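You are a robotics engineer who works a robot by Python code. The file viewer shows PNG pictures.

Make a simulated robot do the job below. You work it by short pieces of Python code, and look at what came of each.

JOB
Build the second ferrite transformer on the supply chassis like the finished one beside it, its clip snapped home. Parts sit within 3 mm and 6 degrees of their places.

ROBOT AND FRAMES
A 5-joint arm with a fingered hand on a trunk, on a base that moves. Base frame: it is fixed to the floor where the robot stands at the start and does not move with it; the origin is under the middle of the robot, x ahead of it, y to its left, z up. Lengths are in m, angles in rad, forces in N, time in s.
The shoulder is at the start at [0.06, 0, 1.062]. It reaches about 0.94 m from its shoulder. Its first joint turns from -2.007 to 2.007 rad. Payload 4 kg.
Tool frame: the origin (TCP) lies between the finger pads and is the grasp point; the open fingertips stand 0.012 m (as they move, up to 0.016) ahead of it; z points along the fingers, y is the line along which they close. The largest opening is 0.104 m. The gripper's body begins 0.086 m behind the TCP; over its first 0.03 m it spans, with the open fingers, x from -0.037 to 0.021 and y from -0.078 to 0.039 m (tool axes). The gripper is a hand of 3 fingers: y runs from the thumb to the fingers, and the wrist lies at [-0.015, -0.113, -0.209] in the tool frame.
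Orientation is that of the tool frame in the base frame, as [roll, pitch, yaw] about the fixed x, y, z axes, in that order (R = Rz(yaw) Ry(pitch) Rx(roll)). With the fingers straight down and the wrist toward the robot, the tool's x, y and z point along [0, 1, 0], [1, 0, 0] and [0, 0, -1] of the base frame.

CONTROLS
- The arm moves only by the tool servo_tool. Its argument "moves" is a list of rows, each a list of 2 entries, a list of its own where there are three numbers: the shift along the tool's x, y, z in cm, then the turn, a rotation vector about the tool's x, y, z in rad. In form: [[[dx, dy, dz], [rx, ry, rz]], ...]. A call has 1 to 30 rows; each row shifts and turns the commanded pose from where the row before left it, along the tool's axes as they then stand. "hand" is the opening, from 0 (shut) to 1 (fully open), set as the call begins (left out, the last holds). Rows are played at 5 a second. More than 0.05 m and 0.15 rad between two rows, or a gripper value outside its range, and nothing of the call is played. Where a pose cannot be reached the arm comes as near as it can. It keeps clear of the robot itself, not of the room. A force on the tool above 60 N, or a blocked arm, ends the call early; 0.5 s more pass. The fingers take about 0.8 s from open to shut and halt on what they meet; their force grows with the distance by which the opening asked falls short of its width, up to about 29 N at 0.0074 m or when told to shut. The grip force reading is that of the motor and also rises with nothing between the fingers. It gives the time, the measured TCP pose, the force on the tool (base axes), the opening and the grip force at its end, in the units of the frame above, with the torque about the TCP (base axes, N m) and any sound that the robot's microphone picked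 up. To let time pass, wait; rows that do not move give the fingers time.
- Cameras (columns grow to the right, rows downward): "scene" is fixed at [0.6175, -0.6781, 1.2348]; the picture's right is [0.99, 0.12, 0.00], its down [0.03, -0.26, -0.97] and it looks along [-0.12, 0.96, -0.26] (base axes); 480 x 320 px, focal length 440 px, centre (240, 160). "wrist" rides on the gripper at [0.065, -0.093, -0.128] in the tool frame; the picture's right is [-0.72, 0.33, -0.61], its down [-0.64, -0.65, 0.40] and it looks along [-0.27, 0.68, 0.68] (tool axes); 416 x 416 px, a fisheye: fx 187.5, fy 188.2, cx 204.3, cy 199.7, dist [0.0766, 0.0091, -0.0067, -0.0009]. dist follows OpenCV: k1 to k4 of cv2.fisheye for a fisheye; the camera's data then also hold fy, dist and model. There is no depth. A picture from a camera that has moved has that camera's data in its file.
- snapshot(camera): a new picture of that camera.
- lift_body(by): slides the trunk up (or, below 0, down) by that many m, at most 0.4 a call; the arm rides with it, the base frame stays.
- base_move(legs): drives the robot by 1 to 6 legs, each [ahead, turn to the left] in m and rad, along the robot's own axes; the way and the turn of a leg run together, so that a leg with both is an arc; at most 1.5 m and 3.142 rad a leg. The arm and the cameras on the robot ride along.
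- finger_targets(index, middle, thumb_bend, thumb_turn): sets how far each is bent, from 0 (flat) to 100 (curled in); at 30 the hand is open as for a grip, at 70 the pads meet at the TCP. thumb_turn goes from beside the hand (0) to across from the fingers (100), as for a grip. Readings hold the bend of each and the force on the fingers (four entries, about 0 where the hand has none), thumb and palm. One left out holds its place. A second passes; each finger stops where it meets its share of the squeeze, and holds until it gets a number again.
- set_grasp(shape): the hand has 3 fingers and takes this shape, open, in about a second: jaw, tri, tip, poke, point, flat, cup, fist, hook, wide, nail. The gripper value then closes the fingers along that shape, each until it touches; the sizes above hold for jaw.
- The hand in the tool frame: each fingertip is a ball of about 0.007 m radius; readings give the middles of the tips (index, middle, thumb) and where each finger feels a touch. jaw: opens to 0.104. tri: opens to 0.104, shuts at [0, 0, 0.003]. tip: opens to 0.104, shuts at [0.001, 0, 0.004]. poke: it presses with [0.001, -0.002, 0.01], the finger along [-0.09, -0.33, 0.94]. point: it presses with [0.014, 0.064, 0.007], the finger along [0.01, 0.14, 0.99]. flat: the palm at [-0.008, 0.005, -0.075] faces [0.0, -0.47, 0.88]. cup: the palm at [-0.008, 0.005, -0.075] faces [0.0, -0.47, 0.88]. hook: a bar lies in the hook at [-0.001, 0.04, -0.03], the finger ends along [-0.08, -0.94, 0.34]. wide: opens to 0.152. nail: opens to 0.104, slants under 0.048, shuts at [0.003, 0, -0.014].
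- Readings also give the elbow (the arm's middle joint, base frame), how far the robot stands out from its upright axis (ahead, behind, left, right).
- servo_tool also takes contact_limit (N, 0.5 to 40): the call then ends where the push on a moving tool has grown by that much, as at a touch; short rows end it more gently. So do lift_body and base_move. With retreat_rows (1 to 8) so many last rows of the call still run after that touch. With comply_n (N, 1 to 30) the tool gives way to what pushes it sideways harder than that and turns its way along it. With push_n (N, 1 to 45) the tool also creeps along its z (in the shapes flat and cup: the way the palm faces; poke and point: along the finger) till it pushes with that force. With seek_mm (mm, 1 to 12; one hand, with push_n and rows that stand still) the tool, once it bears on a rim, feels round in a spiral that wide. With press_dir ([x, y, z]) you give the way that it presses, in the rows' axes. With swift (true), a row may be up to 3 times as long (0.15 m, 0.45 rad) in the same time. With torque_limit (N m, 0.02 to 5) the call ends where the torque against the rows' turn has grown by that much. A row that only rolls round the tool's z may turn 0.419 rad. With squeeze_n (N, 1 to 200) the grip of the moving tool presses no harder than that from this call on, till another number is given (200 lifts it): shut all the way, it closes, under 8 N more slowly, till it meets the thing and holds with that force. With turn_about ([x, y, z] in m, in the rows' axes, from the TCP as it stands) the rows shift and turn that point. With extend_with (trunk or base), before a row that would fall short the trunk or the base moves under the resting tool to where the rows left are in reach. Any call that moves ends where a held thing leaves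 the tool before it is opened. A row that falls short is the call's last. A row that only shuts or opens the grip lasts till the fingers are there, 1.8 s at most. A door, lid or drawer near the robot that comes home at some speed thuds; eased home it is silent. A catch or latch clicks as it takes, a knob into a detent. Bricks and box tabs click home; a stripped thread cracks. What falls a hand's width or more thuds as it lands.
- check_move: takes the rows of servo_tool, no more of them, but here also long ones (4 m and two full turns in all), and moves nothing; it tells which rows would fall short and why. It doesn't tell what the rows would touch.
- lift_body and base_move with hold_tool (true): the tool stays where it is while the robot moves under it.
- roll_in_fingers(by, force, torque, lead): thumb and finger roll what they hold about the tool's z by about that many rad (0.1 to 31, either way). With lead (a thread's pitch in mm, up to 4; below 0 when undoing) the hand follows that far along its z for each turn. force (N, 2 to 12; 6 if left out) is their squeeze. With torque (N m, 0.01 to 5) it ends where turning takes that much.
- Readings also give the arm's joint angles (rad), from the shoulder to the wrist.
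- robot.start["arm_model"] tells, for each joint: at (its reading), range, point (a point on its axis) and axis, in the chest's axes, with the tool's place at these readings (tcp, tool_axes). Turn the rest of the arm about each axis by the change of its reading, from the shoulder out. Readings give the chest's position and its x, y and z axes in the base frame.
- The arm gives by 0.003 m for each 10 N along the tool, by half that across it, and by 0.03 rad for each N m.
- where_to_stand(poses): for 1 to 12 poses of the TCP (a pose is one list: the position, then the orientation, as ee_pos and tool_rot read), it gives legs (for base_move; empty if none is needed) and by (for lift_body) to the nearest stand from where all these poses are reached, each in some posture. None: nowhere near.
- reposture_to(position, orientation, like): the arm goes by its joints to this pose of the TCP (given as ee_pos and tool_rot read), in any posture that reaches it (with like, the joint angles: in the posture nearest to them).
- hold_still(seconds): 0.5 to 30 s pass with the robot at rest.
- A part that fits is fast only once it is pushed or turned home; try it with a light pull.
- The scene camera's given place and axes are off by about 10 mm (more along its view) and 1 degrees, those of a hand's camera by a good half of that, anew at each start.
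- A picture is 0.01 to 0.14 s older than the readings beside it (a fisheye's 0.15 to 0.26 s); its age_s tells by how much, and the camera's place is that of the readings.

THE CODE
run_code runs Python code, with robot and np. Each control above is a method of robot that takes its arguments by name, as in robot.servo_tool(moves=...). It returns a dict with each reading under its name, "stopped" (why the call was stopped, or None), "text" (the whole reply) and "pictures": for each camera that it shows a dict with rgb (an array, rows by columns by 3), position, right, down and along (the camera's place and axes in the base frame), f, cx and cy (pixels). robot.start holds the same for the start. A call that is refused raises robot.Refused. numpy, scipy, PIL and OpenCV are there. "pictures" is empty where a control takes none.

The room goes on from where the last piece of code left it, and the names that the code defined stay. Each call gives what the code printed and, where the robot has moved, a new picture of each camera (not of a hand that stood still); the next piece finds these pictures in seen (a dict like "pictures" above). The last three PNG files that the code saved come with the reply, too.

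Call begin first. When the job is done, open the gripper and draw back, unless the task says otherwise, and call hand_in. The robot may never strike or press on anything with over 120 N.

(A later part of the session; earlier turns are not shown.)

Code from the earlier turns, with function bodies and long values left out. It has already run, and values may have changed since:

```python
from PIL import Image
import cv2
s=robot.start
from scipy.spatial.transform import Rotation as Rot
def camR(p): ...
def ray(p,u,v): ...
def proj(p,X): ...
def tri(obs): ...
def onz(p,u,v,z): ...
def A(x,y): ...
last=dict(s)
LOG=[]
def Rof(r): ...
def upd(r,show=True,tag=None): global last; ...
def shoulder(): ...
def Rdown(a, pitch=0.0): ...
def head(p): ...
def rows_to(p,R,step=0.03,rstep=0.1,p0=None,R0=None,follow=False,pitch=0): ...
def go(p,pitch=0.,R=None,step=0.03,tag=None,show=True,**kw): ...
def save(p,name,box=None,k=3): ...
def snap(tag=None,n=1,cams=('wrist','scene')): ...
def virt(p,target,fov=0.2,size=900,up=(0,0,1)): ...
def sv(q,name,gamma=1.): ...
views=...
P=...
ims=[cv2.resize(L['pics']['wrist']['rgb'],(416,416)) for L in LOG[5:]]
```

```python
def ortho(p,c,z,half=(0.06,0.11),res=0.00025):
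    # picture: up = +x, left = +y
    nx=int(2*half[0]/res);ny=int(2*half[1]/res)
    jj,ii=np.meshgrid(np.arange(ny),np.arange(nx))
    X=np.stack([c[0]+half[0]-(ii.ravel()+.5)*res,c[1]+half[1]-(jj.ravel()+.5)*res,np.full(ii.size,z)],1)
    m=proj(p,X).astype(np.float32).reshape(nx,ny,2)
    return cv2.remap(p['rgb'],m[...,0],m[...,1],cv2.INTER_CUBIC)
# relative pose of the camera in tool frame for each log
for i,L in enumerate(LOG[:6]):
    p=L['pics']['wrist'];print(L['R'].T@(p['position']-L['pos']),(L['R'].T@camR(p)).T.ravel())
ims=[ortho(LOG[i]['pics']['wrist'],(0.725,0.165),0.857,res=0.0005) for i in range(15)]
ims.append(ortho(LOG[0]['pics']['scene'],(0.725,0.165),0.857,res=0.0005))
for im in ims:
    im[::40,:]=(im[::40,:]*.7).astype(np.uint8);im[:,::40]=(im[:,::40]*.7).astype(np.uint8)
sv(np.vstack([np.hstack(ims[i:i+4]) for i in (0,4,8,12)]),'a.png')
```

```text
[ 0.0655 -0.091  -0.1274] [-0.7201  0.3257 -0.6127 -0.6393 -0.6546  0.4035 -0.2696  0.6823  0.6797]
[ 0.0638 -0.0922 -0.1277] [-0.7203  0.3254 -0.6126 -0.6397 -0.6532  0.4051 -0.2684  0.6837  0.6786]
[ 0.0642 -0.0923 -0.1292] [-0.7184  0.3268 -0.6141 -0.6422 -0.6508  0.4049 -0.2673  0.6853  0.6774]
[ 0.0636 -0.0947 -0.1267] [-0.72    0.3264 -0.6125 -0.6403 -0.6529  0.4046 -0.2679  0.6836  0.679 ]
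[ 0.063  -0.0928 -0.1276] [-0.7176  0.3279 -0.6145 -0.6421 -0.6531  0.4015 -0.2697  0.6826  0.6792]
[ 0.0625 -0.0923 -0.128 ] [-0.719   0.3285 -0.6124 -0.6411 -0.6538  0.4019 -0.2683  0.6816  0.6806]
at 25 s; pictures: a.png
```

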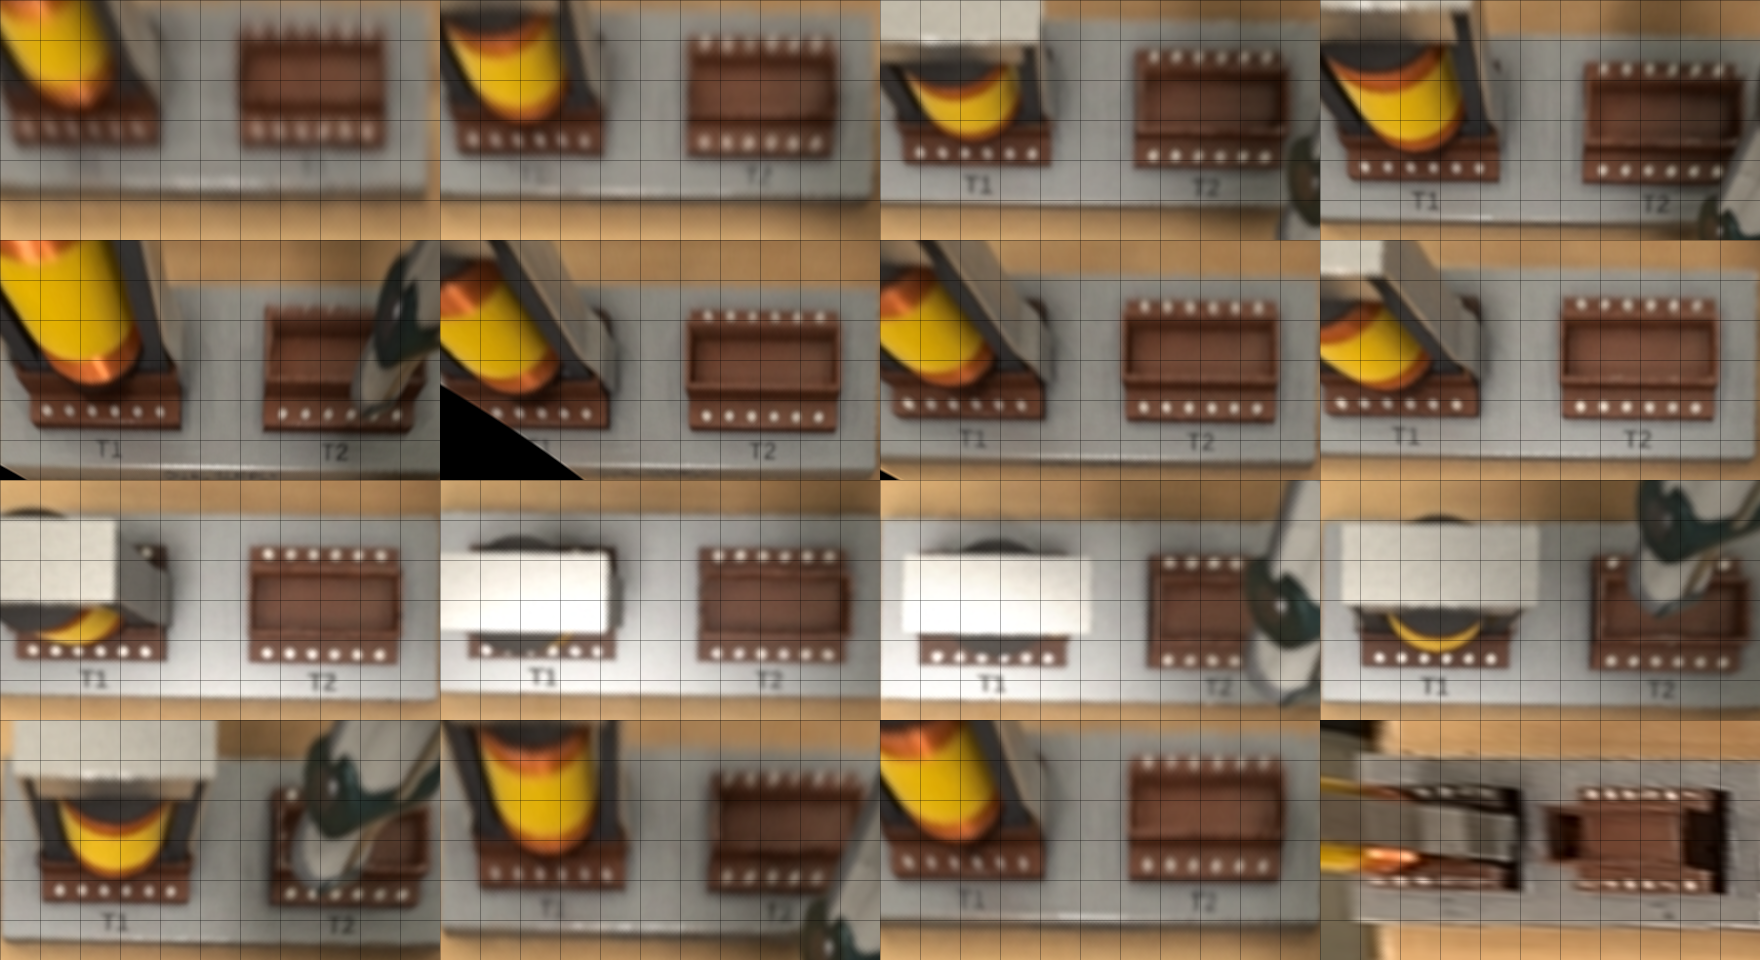

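```python
from scipy.optimize import least_squares
from scipy import ndimage as ndi
# seed: T2 near row first pin and last pin, T1 near row first pin (from the mosaic, px in 440x240 tile)
seed={0:(257,131),1:(265,143),2:(271,157),3:(283,171),4:(282,173),5:(267,176),6:(263,167),7:(260,167),8:(267,173),9:(277,174),10:(288,180),11:(291,182),12:(291,174),13:(291,157),14:(266,144)}
def tile2w(u,v): return np.array([0.725+0.06-(v+.5)*0.0005,0.165+0.11-(u+.5)*0.0005,0.857])
obs=[(LOG[i]['pics']['wrist'],*proj(LOG[i]['pics']['wrist'],tile2w(*seed[i]))[0]) for i in seed]
X,e=tri(obs);print(X,e)
seedf={1:(265,43),2:(271,57),3:(284,69),5:(268,77),6:(264,67),7:(261,64),8:(267,73),9:(278,76),10:(289,82),11:(292,83)}
X2,e=tri([(LOG[i]['pics']['wrist'],*proj(LOG[i]['pics']['wrist'],tile2w(*seedf[i]))[0]) for i in seedf]);print(X2,e)
seedl={1:(375,144),2:(386,157),3:(397,171),4:(395,175),5:(379,178),6:(378,168),7:(376,168),8:(379,175),9:(391,175),11:(403,183),12:(404,175),13:(404,160),14:(383,146)}
X3,e=tri([(LOG[i]['pics']['wrist'],*proj(LOG[i]['pics']['wrist'],tile2w(*seedl[i]))[0]) for i in seedl]);print(X3,e)
seed1={1:(34,140),2:(41,153),3:(47,167),4:(47,170),6:(27,164),7:(21,163),8:(33,170),9:(46,171),10:(56,177),11:(59,178),12:(59,171),13:(55,153),14:(28,142)}
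X4,e=tri([(LOG[i]['pics']['wrist'],*proj(LOG[i]['pics']['wrist'],tile2w(*seed1[i]))[0]) for i in seed1]);print(X4,e)
```

```text
[0.6932 0.1388 0.8753] [0.0066, 0.0071, 0.0059, 0.0043, 0.0095, 0.0077, 0.0033, 0.0035, 0.0032, 0.0051, 0.0027, 0.0036, 0.0046, 0.0054, 0.0044]
[0.7409 0.1391 0.8733] [0.0069, 0.0053, 0.0048, 0.0077, 0.0034, 0.0031, 0.0025, 0.0036, 0.0035, 0.0054]
[0.6932 0.086  0.8727] [0.0089, 0.0063, 0.0033, 0.0083, 0.0071, 0.0025, 0.0033, 0.0029, 0.0047, 0.004, 0.0047, 0.0054, 0.005]
[0.6956 0.2467 0.8737] [0.0066, 0.0052, 0.0038, 0.0092, 0.0036, 0.0045, 0.0035, 0.0041, 0.0014, 0.0037, 0.0048, 0.0038, 0.0044]
at 25 s; pictures: none, as the robot has not moved
```

```python
def corr(p,c,e=None):
    # c: 6 (dt in camera axes, rotvec in camera axes)
    q=dict(p);R=camR(p)
    U,_,Vt=np.linalg.svd(R);R=U@Vt
    q['position']=np.array(p['position'])+R@c[:3]
    R=R@Rot.from_rotvec(c[3:6]).as_matrix()
    if e is not None:
        q['position']=q['position']+e[:3];R=Rot.from_rotvec(e[3:]).as_matrix()@R
    q['right'],q['down'],q['along']=R.T
    return q
def pins(m):
    x,y,z,yaw,a,pit,sp=m
    Rz=Rot.from_rotvec([0,0,yaw]).as_matrix()
    return np.array([[sx*a,k*sp+(2.5-i)*pit,0] for k in (0,1) for sx in (-1,1) for i in range(6)])@Rz.T+[x,y,z]
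O=[]
for sd,idx in((seed,0),(seedl,5),(seedf,6),(seed1,12)):
    for i in sd: O.append((i,idx,proj(LOG[i]['pics']['wrist'],tile2w(*sd[i]))[0]))
def fit(O,NV,x0=None,sp=0.3):
    def res(x):
        m=x[:7];c=x[7:13];E=x[13:].reshape(-1,6);Pn=pins(m);out=[]
        for i in range(NV):
            o=[t for t in O if t[0]==i]
            if not o: continue
            q=corr(LOG[i]['pics']['wrist'],c,E[i])
            out.append(((proj(q,Pn[[t[1] for t in o]])-np.array([t[2] for t in o]))/sp).ravel())
        out.append((E/np.array([.0008]*3+[.002]*3)).ravel())
        out.append(c/np.array([.006]*3+[.012]*3))
        return np.concatenate(out)
    if x0 is None: x0=np.r_[0.717,0.112,0.874,0,0.024,0.0106,0.108,np.zeros(6+6*NV)]
    r=least_squares(res,x0,x_scale=1e-3,loss='soft_l1',f_scale=2)
    return r
r=fit(O,15,sp=0.7);print(r.x[:13],r.cost);print(r.x[13:].reshape(-1,6)*1000)
print(np.sqrt(np.diag(np.linalg.inv(r.jac.T@r.jac)))[:13])
XB=r.x
```

```text
[ 0.7242  0.107   0.8665 -0.0193  0.0221  0.0102  0.1044  0.0017  0.0009  0.0217 -0.017  -0.009   0.0004] 44.84360639419774
[[ 0.0067  0.3109  0.0678  0.5575 -0.1214  0.4961]
 [-1.2278 -1.9344 -0.4312 -2.2134  2.2772 -1.492 ]
 [-3.2011 -2.6942 -0.275  -2.1841  2.6325 -1.3109]
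 [ 1.9387  1.0815  1.9256  0.9981 -2.4034  0.6448]
 [-0.2331  0.7189  0.2423  0.4135  0.0054  0.5991]
 [ 0.1091  0.4734  0.1333  0.4253 -0.2066  0.3965]
 [ 0.2764  0.7932  0.3691  0.8848 -0.6198  0.4525]
 [-0.1456 -1.0524 -0.1937 -1.1709  0.2808 -0.3122]
 [ 0.2052 -0.0819  0.0481 -0.1196 -0.2852 -0.016 ]
 [-0.2576  0.1208 -0.0437  0.2617  0.3985 -0.1229]
 [ 0.8135 -0.1174 -0.0911 -0.1642 -1.2629  0.2103]
 [ 0.3013 -0.1412 -0.2802 -0.0519 -0.3906  0.1995]
 [ 0.2313 -0.1178 -0.2963  0.045  -0.1525 -0.0451]
 [ 0.4235  1.3443 -0.2145  1.4331 -0.3218  1.3781]
 [-0.4686 -0.2287 -0.289  -0.2088  0.7943 -0.2242]]
[0.0018 0.0047 0.0012 0.0056 0.0002 0.0001 0.0006 0.0036 0.0031 0.0017 0.0054 0.0056 0.0045]
at 25 s; pictures: none, as the robot has not moved
```

```python
def blob(g,uv,rad=1.6):
    # g: DoG image ; subpixel maximum near uv
    from scipy.optimize import minimize
    us=np.arange(-rad,rad+.01,0.1);U,V=np.meshgrid(us,us)
    val=ndi.map_coordinates(g,[uv[1]+V,uv[0]+U],order=3,prefilter=False)
    k=np.unravel_index(val.argmax(),val.shape)
    if min(k)==0 or max(k)==len(us)-1: return None,0
    return np.array([uv[0]+U[k],uv[1]+V[k]]),val[k]
def dog(p):
    g=p['rgb'][...,1:].astype(float).mean(2)
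    return ndi.spline_filter(ndi.gaussian_filter(g,0.7)-ndi.gaussian_filter(g,2.0))
def detect(i,q,Pn,thr=9):
    p=LOG[i]['pics']['wrist'];g=dog(p);uv=proj(q,Pn);out=[]
    for k in range(24):
        if not(5<uv[k,0]<410 and 5<uv[k,1]<410): continue
        b,v=blob(g,uv[k])
        if b is None or v<thr: continue
        # surrounding must be brown
        d=uv[k+1]-uv[k] if k%6<5 else uv[k-1]-uv[k]
        mid=b+d/2;c=p['rgb'][int(round(mid[1])),int(round(mid[0]))].astype(float)
        if c[0]<1.18*c[1] or c[1]>1.45*c[2]: continue
        out.append((i,k,b))
    return out
Pn=pins(XB[:7]);O2=[]
for i in range(15):
    o=detect(i,corr(LOG[i]['pics']['wrist'],XB[7:13],XB[13:].reshape(-1,6)[i]),Pn);O2+=o;print(i,len(o),end=' | ')
O3=[t for t in O2 if t[0] not in(1,2,3,4)]
r=fit(O3,15,XB,sp=0.2);print(r.x[:13],r.cost,len(O3));print(r.x[13:].reshape(-1,6)*1000)
print(np.sqrt(np.diag(np.linalg.inv(r.jac.T@r.jac)))[:13]);print(np.std(r.fun[:2*len(O3)])*.2)
XB=r.x;CW=XB[7:13]
L=LOG[14];q=corr(L['pics']['wrist'],CW)
print('cam in tool',L['R'].T@(q['position']-L['pos']))
im=cv2.resize(q['rgb'],None,fx=4,fy=4,interpolation=cv2.INTER_CUBIC)
for qq,col in((q,(0,255,0)),(L['pics']['wrist'],(255,0,0))):
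  for t in L['r']['fingertips']:
    X=L['pos']+L['R']@np.array(t);o=qq['position'];a=(X-o)/np.linalg.norm(X-o);u=np.cross(a,[0,0,1]);u/=np.linalg.norm(u);v=np.cross(a,u)
    pts=proj(qq,X+0.007*np.array([np.cos(t)*u+np.sin(t)*v for t in np.linspace(0,6.28,30)]))
    cv2.polylines(im,[((pts+.5)*4-.5).astype(np.int32)],True,col,1)
sv(im[600:1400,500:1300],'a.png',.7)
```

```text
0 13 | 1 17 | 2 18 | 3 17 | 4 7 | 5 12 | 6 14 | 7 18 | 8 18 | 9 16 | 10 12 | 11 14 | 12 12 | 13 16 | 14 13 | [ 0.7229  0.1103  0.8664 -0.0143  0.0219  0.01    0.1042 -0.0015  0.0015  0.0205 -0.0089 -0.0088 -0.0013] 50.1502665873915 158
[[-0.6116 -0.083   0.0734  1.0705  1.7175 -0.3824]
 [-0.     -0.      0.      0.     -0.      0.    ]
 [ 0.     -0.     -0.      0.      0.     -0.    ]
 [-0.      0.     -0.     -0.     -0.      0.    ]
 [ 0.      0.     -0.     -0.      0.      0.    ]
 [ 0.1882  0.8849  0.1945  0.478  -0.2536 -0.0415]
 [ 0.0429  1.0541  1.4804  0.6756 -1.6163  0.7075]
 [ 0.0721 -1.0737 -0.0644 -1.1339  0.2199 -0.6546]
 [ 0.4454  0.1005 -0.577  -0.5722 -0.7729  0.4667]
 [-0.7011 -0.1251  0.6831 -0.2748  0.8444  0.4611]
 [ 0.7796 -0.1507 -0.0782 -0.1822 -1.3565  1.3214]
 [-0.0968 -0.3769 -1.0608  0.0236 -0.0267  0.6612]
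 [ 0.0057 -0.4502 -0.6267 -0.3402  0.1445  0.0763]
 [-0.1059  0.8171  0.568   0.975  -0.0218 -0.3681]
 [-0.0218 -0.4498 -0.3734  0.0795  1.4954 -1.3681]]
[0.0013 0.004  0.0012 0.0039 0.0001 0.     0.0004 0.0029 0.0026 0.0016 0.0031 0.0028 0.0029]
0.10000554036690741
cam in tool [ 0.0592 -0.0795 -0.1118]
at 25 s; pictures: a.png
```

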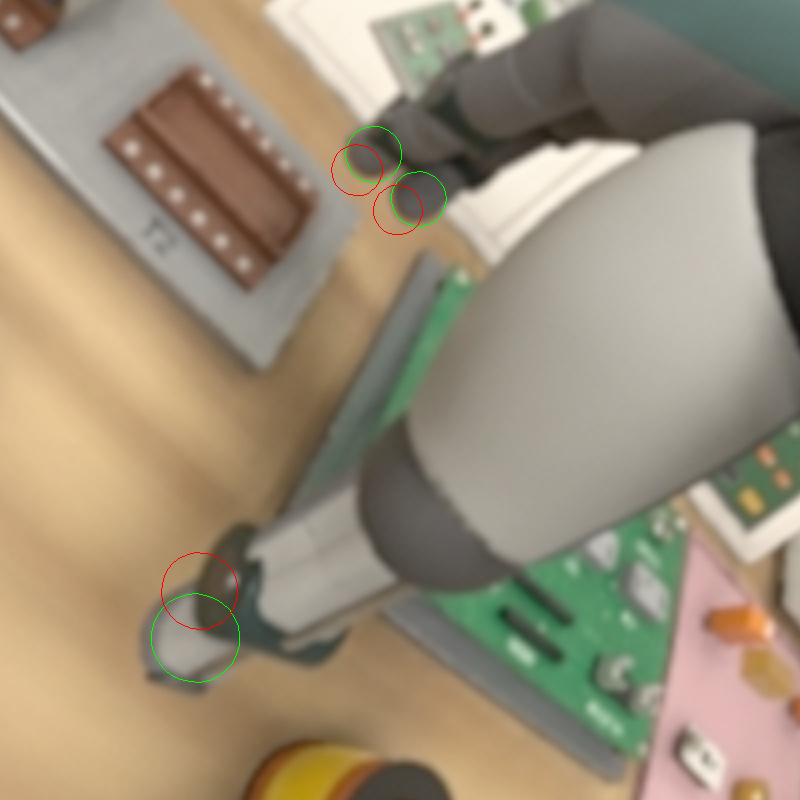

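```python
AM=s['arm_model']
def fk(q,chest=None,axes=None):
    chest=np.array(last['chest position'] if chest is None else chest);axes=np.array(last['chest axes'] if axes is None else axes)
    p=np.array(AM['tcp']);R=np.array(AM['tool_axes']).T
    U,_,Vt=np.linalg.svd(R);R=U@Vt
    for j in (6,5,3,1,0):
        a=np.array(AM['axis'][j]);a=a/np.linalg.norm(a);Rj=Rot.from_rotvec(a*(q[j]-AM['at'][j])).as_matrix();o=np.array(AM['point'][j])
        p=o+Rj@(p-o);R=Rj@R
    return chest+axes.T@p,axes.T@R
T_cam=np.mean([L['R'].T@(L['pics']['wrist']['position']-L['pos']) for L in LOG],0)
R_cam=Rot.from_matrix([L['R'].T@camR(L['pics']['wrist']) for L in LOG]).mean().as_matrix()
print(T_cam,R_cam.T)
E=XB[13:].reshape(-1,6)
for i,L in enumerate(LOG):
    p,R=fk(L['r']['joint angles'],L['r']['chest position'],L['r']['chest axes'])
    w=L['pics']['wrist'];Rw=camR(w)@R_cam.T;pw=w['position']-Rw@T_cam
    print(i,'ee-fk',(L['pos']-p)*1000,Rot.from_matrix(L['R']@R.T).as_rotvec()*1000,' cam-ee',(pw-L['pos'])*1000,Rot.from_matrix(Rw@L['R'].T).as_rotvec()*1000)
r1=robot.hold_still(seconds=0.5);r2=robot.hold_still(seconds=0.5)
for r in(last,r1,r2):print(r['ee_pos'],r['tool_rot'],r['joint angles'],r['force'])
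for k in range(2):print(robot.snapshot(camera='wrist')['pictures']['wrist']['position'])
print(LOG[-1]['pics']['wrist']['position'])
```

```text
[ 0.0639 -0.0922 -0.1277] [[-0.7195  0.3265 -0.613 ]
 [-0.6406 -0.653   0.404 ]
 [-0.2683  0.6834  0.679 ]]
0 ee-fk [-1.0406 -0.6689  1.514 ] [-0.9999 -0.6392  1.243 ]  cam-ee [ 0.9728  1.3649 -0.3641] [ 0.0158  0.8571 -1.9267]
1 ee-fk [-0.7406  0.819   0.4398] [-0.4132  1.5568  0.2428]  cam-ee [ 0.0822 -0.1452  0.0097] [ 0.9498 -0.6872 -0.8907]
2 ee-fk [0.0417 0.8232 0.0593] [ 0.1095 -0.323  -0.7535]  cam-ee [0.2339 0.3868 1.7262] [-0.2703 -2.1344  2.1092]
3 ee-fk [0.776  1.0352 2.7039] [-0.4912 -1.8179  0.6553]  cam-ee [-2.3801 -0.6256 -1.0737] [ 0.7308 -0.1255 -0.0292]
4 ee-fk [ 0.0397  0.1904 -0.6075] [ 0.9472 -0.8748 -0.4043]  cam-ee [-0.4123 -1.2658 -0.4424] [-2.7778  0.9568 -0.9512]
5 ee-fk [0.4938 1.4833 0.7524] [-0.7945 -2.8639  0.0512]  cam-ee [-0.2848 -1.4801 -0.0263] [-0.8575  2.6379  0.1954]
6 ee-fk [0.2892 1.0314 0.5431] [-0.3047  0.1652  0.9144]  cam-ee [-0.1867 -1.455  -1.8285] [ 0.1966 -1.1411 -0.7168]
7 ee-fk [ 0.2836 -0.8637  2.3799] [-0.8588 -0.9045 -1.7548]  cam-ee [-0.0537  1.7935 -0.386 ] [ 0.6158 -4.3686  0.7612]
8 ee-fk [ 0.2486 -0.3558  0.8424] [-0.0082 -1.6341  0.0038]  cam-ee [-0.5365  0.1905  0.9323] [ 0.2593 -2.394  -0.8884]
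9 ee-fk [-0.6132  0.8841  1.2669] [-2.1672 -0.0718  3.3221]  cam-ee [ 1.2929  0.5092 -0.9023] [ 1.7742 -1.5724 -1.3637]
10 ee-fk [-0.8933  0.5598  1.2721] [ 0.7675 -1.6238 -0.9615]  cam-ee [0.2592 0.9016 0.241 ] [-1.2161 -0.3722 -0.2466]
11 ee-fk [-0.6311  0.0435 -0.1916] [ 0.3558 -0.6533 -1.3698]  cam-ee [0.6565 0.8232 1.5178] [-1.2852  2.3632  0.4059]
12 ee-fk [0.0331 0.6636 0.5091] [-0.5608 -2.0058 -1.7563]  cam-ee [-0.4532  0.3267  0.9331] [-0.1711  6.291   3.2842]
13 ee-fk [-0.3218  1.3099  2.0667] [ 0.1002 -2.8625  0.9092]  cam-ee [ 1.3574 -1.6101 -1.2052] [ 1.6307  0.2714 -0.5259]
14 ee-fk [0.4389 0.2772 1.8686] [-0.0383 -0.7236  1.2426]  cam-ee [ 0.1363  0.4048 -0.3396] [-1.7965 -0.7584 -0.8489]
[0.6426, 0.0795, 0.9404] [-3.137, 0.0, 1.682] [-0.11, 0.449, 0.0, 1.829, 0.0, 0.223, 0.0] [-0.3, -0.7, 0.3]
[0.6427, 0.0793, 0.9403] [-3.139, 0.0, 1.682] [-0.11, 0.449, 0.0, 1.829, 0.0, 0.222, 0.0] [-0.1, -0.1, 0.4]
[0.6427, 0.0793, 0.9403] [-3.139, 0.0, 1.682] [-0.11, 0.449, 0.0, 1.829, 0.0, 0.222, 0.0] [0.2, 0.5, -0.9]
[0.5445 0.1336 1.068 ]
[0.5445 0.1336 1.068 ]
[0.5445 0.1336 1.068 ]
at 26 s; pictures: scene, wrist
```

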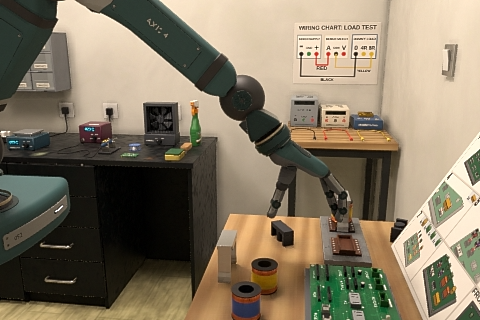

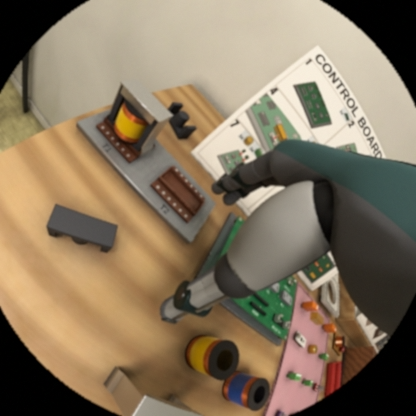

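```python
RT=np.array(AM['tool_axes']).T
AX=RT.T@np.array(AM['axis'][6]);AX/=np.linalg.norm(AX)
WR=RT.T@(np.array(AM['point'][6])-np.array(AM['tcp']));print(AX,WR)
def Rq(p,pitch=0.,roll=0.):
    a=head(p);sh=shoulder()
    for _ in range(8):
        R=Rdown(a,pitch)@Rot.from_rotvec(AX*roll).as_matrix()
        w=np.array(p)+R@WR-sh
        off=-np.sin(a)*w[0]+np.cos(a)*w[1]
        a+=off/np.linalg.norm(np.array(p)[:2]-sh[:2])
    return R
def cur():
    return fk(last['joint angles'])
def settle(t=0.5): return upd(robot.hold_still(seconds=t),False)
def look(tag=None,n=2):
    settle();P=snap(tag,n)
    L=LOG[-1];L['fp'],L['fR']=cur();return P
for L in LOG: L['fp'],L['fR']=fk(L['r']['joint angles'],L['r']['chest position'],L['r']['chest axes'])
look()
go([0.66,0.08,1.0])
for p,pt,ro in [([0.68,0.08,0.99],0.0,0.6),([0.68,0.10,1.0],0.0,1.1),([0.68,0.08,1.0],0.0,0.0),([0.68,0.08,1.0],0.0,-0.6),([0.68,0.04,1.0],0.0,-1.1),([0.68,0.08,1.0],0.0,0)]:
    go(p,R=Rq(p,pt,ro));look();print(last['joint angles'])
ims=[L['pics']['wrist']['rgb'] for L in LOG[-6:]]
sv(np.vstack([np.hstack(ims[i:i+3]) for i in (0,3)]),'a.png')
```

```text
[-0.      0.6018  0.7986] [-0.015  -0.0714 -0.1533]
snap # 15
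#15 pos [0.661  0.0793 0.9982] yaw 6.14 z [ 0.0038 -0.0016 -1.    ] F [0.5, 0.7, 0.0] open 0.1039 g 0.1 stop None
#15 pos [0.6781 0.0816 0.9899] yaw -22.32 z [ 0.0503  0.3412 -0.9386] F [0.5, 0.1, 0.1] open 0.1039 g 0.1 stop None
snap # 16
[-0.077, 0.447, 0.0, 1.696, 0.0, 0.358, 0.597]
#16 pos [0.679  0.0988 1.0007] yaw -41.95 z [ 0.2133  0.5611 -0.7998] F [0.6, 0.0, -0.2] open 0.1039 g 0.1 stop None
snap # 17
[-0.096, 0.414, 0.0, 1.752, 0.0, 0.321, 1.1]
#17 pos [0.6823 0.0817 0.9989] yaw 5.74 z [-0.005   0.0035 -1.    ] F [-0.1, -0.2, -0.6] open 0.1039 g 0.1 stop None
snap # 18
[-0.105, 0.464, 0.0, 1.614, 0.0, 0.424, 0.005]
#18 pos [0.6795 0.078  1.0006] yaw 34.97 z [ 0.1328 -0.3247 -0.9365] F [-0.7, -0.1, 0.5] open 0.1039 g 0.1 stop None
snap # 19
[-0.138, 0.464, 0.0, 1.611, 0.0, 0.419, -0.604]
#19 pos [0.6811 0.0412 0.999 ] yaw 53.45 z [ 0.3133 -0.5048 -0.8044] F [-0.2, -1.1, 0.1] open 0.1039 g 0.1 stop None
snap # 20
[-0.105, 0.445, 0.0, 1.656, 0.0, 0.398, -1.096]
#20 pos [0.6818 0.0796 1.0006] yaw 6.14 z [ 0.004  -0.0036 -1.    ] F [0.9, 0.4, 0.2] open 0.1039 g 0.0 stop None
snap # 21
[-0.103, 0.457, 0.0, 1.623, 0.0, 0.412, -0.005]
at 42 s; pictures: scene, wrist, a.png
```

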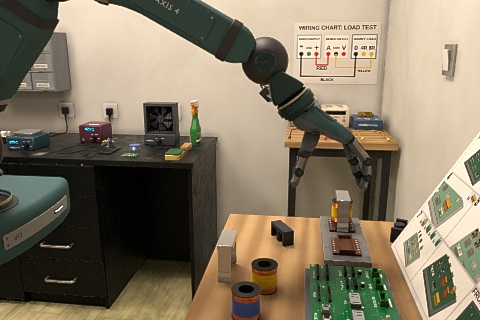

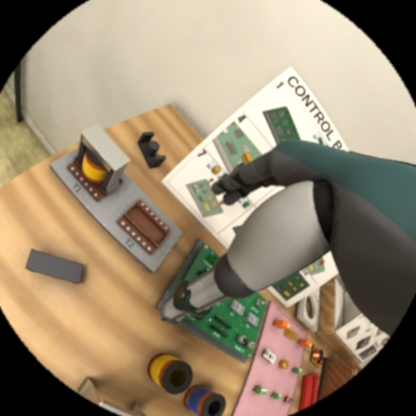

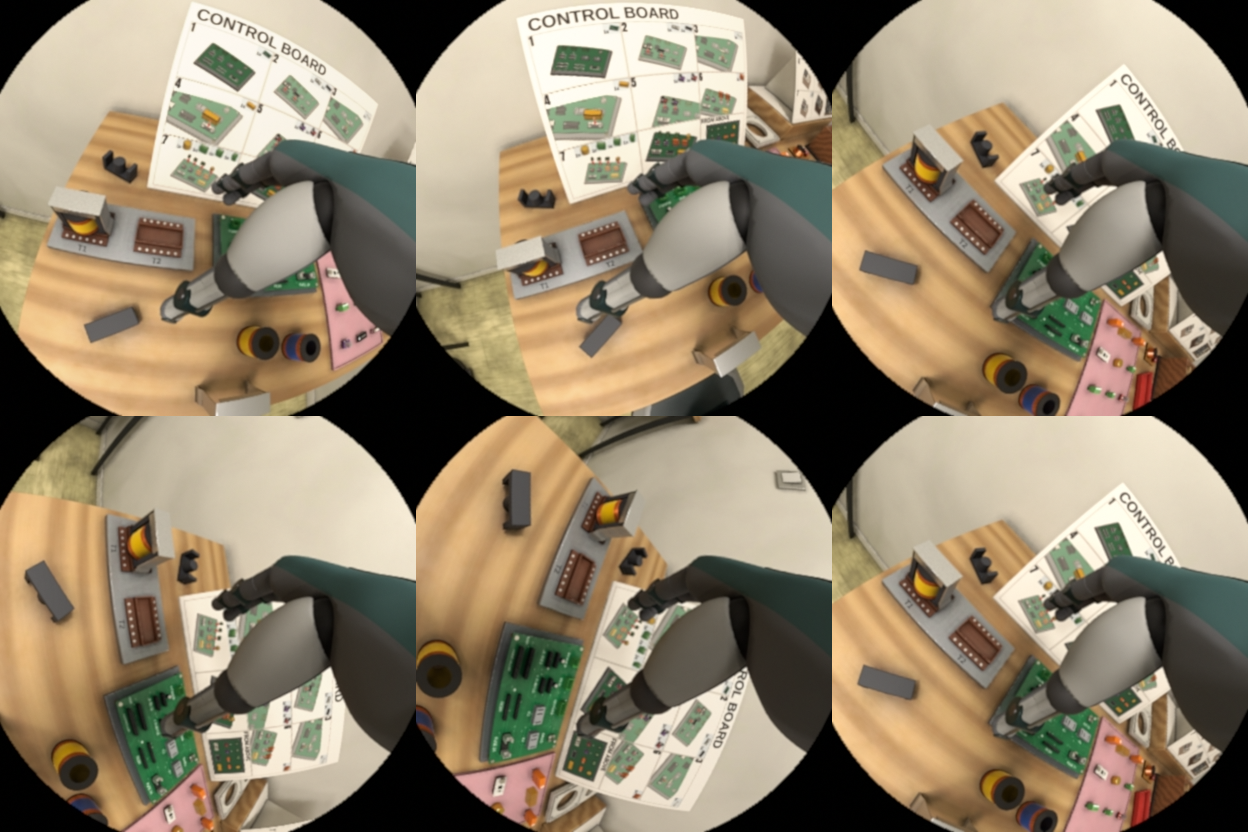

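```python
def camfrom(p,fp,fR,c=None,e=None):
    q=dict(p);q['position']=fp+fR@T_cam;q['right'],q['down'],q['along']=(fR@R_cam).T
    return corr(q,CW if c is None else c,e)
def detect2(i,q,Pn,thr=9):
    p=LOG[i]['pics']['wrist'];g=dog(p);uv=proj(q,Pn)
    # global shift search
    best=None
    for dx in np.arange(-2,2.01,.25):
        for dy in np.arange(-2,2.01,.25):
            v=ndi.map_coordinates(g,[uv[:,1]+dy,uv[:,0]+dx],order=3,prefilter=False)[np.r_[0:18]].sum()
            if best is None or v>best[0]: best=(v,dx,dy)
    q2=dict(q);q2['cx']=q['cx']+best[1];q2['cy']=q['cy']+best[2]
    return detect(i,q2,Pn,thr),best[1:]
Pn=pins(XB[:7]);O4=list(O3)
for i in range(15,22):
    L=LOG[i];o,b=detect2(i,camfrom(L['pics']['wrist'],L['fp'],L['fR']),Pn);O4+=o;print(i,len(o),b)
def fit2(O,x0,mode,sp=0.15,st=.0006,sr=.0015):
    V=sorted(set(t[0] for t in O))
    def res(x):
        m=x[:7];c=x[7:13];E=x[13:].reshape(-1,6);Pn=pins(m);out=[]
        for k,i in enumerate(V):
            o=[t for t in O if t[0]==i];L=LOG[i]
            q=corr(L['pics']['wrist'],c,E[k]) if mode=='pic' else camfrom(L['pics']['wrist'],L['fp'],L['fR'],c,E[k])
            out.append(((proj(q,Pn[[t[1] for t in o]])-np.array([t[2] for t in o]))/sp).ravel())
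        out.append((E/np.array([st]*3+[sr]*3)).ravel())
        out.append(c/np.array([.006,.006,.015]+[.012]*3))
        return np.concatenate(out)
    r=least_squares(res,np.r_[x0[:13],np.zeros(6*len(V))],x_scale=1e-3,loss='soft_l1',f_scale=2)
    print(mode,r.x[:13],r.cost);print(np.sqrt(np.diag(np.linalg.inv(r.jac.T@r.jac)))[:13]);print('E rms',np.sqrt((r.x[13:].reshape(-1,6)**2).mean(0))*1000)
    return r
ra=fit2(O4,XB,'pic');rb=fit2(O4,XB,'fk');print(rb.x[13:].reshape(-1,6)*1000)
```

```text
15 15 (np.float64(-0.5), np.float64(0.25))
16 18 (np.float64(0.5), np.float64(-0.5))
17 18 (np.float64(0.25), np.float64(-0.75))
18 18 (np.float64(-0.5), np.float64(0.75))
19 18 (np.float64(-1.0), np.float64(0.5))
20 18 (np.float64(-1.0), np.float64(-0.25))
21 18 (np.float64(0.0), np.float64(0.75))
pic [ 0.7233  0.1085  0.8661 -0.0163  0.0219  0.01    0.104  -0.0007  0.0027  0.0216 -0.0101 -0.0069 -0.0004] 121.74494166689993
[0.0007 0.0005 0.0008 0.0022 0.0001 0.     0.0003 0.0006 0.0006 0.001  0.0017 0.0016 0.0017]
E rms [0.3799 0.5958 0.5634 0.7825 0.9707 1.1155]
fk [ 0.7224  0.1088  0.8657 -0.0167  0.0218  0.01    0.1039 -0.0012  0.0019  0.0208 -0.011  -0.0069 -0.0008] 108.59453705446265
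[0.0006 0.0004 0.0008 0.0022 0.0001 0.     0.0003 0.0006 0.0006 0.001  0.0017 0.0016 0.0017]
E rms [0.4225 0.3584 0.372  0.8382 0.7599 0.8256]
[[-0.5551  0.262   0.0633  2.0332  1.4854 -0.0839]
 [ 0.2118  0.3102  0.0218 -0.1746  0.088   0.1588]
 [ 0.0332  0.4251 -0.2371 -0.0105 -0.2569  0.3011]
 [ 0.2878 -0.6422  0.9734 -0.1938 -0.6646 -1.4285]
 [ 0.341  -0.305   0.1464 -0.4606 -0.6366 -0.9209]
 [-0.3832  0.461  -0.0798  0.9119  0.4628  1.1719]
 [ 0.3112  0.4952  0.0507  0.7755 -0.6949  0.0128]
 [-0.381  -0.2597 -0.7952  0.1418  0.433  -0.1558]
 [-0.8161 -0.2334 -0.2256 -0.7571  1.0513  1.0509]
 [ 0.9911  0.4145  0.4941  1.335  -0.9081 -0.8966]
 [ 0.4104 -0.2205  0.0784  0.2216  0.561  -0.9102]
 [ 0.4281 -0.3721 -0.1273  0.7597  1.3328 -1.0168]
 [-0.2822  0.0112 -0.398  -0.1685  0.5933 -0.2736]
 [-0.1655 -0.1029 -0.4583 -0.5238  0.3207 -0.1669]
 [ 0.181   0.0399  0.2397 -0.1303 -0.9381 -0.1952]
 [-0.1873 -0.059   0.2502 -1.3814 -0.8062  1.422 ]
 [-0.3031 -0.6172 -0.0355 -1.2224 -0.2587  0.8555]
 [-0.0612  0.3539  0.1134 -0.2765 -0.5563  1.0922]]
at 42 s; pictures: none, as the robot has not moved
```

```python
XB=rb.x;CW=XB[7:13];MP=XB[:7].copy()
V=sorted(set(t[0] for t in O4));EE=XB[13:].reshape(-1,6)
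for k,i in enumerate(V):
    L=LOG[i];L['cam']=camfrom(L['pics']['wrist'],L['fp'],L['fR'],CW,EE[k])
def pnp(p0,obs,Pn,st=.002,sr=.004):
    def res(e):
        q=corr(p0,np.zeros(6),e)
        return np.r_[((proj(q,Pn[[t[1] for t in obs]])-np.array([t[2] for t in obs]))/.15).ravel(),e/np.array([st]*3+[sr]*3)]
    r=least_squares(res,np.zeros(6),x_scale=1e-3,loss='soft_l1',f_scale=2);return corr(p0,np.zeros(6),r.x),r.x
for i in (1,2,3,4):
    L=LOG[i];L['cam'],e=pnp(camfrom(L['pics']['wrist'],L['fp'],L['fR']),[t for t in O2 if t[0]==i],pins(MP));print(i,e*1000)
def grid(im,step=50):
    im=im.copy()
    for k in range(0,max(im.shape),step):
        cv2.line(im,(k,0),(k,6),(255,0,0),1);cv2.line(im,(0,k),(6,k),(255,0,0),1)
    return im
def multi(ids,target,fov,size=450,cols=4,name='a.png',gamma=.7,draw=None,up=(0,0,1)):
    qs=[virt(LOG[i]['cam'] if not isinstance(i,dict) else i,target,fov,size,up) for i in ids];ims=[]
    for i,q in zip(ids,qs):
        im=(255*(q['rgb']/255.)**gamma).astype(np.uint8)
        if draw: draw(im,q)
        cv2.putText(im,str(i) if not isinstance(i,dict) else 'S',(5,18),0,.6,(255,0,0),2);ims.append(im)
    while len(ims)%cols: ims.append(np.zeros_like(ims[0]))
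    sv(np.vstack([np.hstack(ims[k:k+cols]) for k in range(0,len(ims),cols)]),name);return qs
multi([0,1,14,15,6,8,9,19,20,16,13,12],[0.608,0.152,0.87],0.11,name='a.png')
multi([3,4,5,6,7,8,9,10,11,12,17,19],[0.83,0.195,0.87],0.11,name='b.png')
multi([4,5,6,7,8,9],[0.7235,0.2127,0.9],0.13,size=600,cols=3,name='c.png');
```

```text
1 [-3.7139 -2.5458  0.36   -1.5324  4.0285 -4.2909]
2 [-4.2637 -2.2092  0.3782 -2.7277  0.3651 -0.732 ]
3 [ 0.6382  1.2455  2.9807 -0.4721 -3.8112 -0.3051]
4 [-0.5184 -0.7519 -0.7075  1.1424  0.5198  2.213 ]
at 42 s; pictures: a.png, b.png, c.png
```

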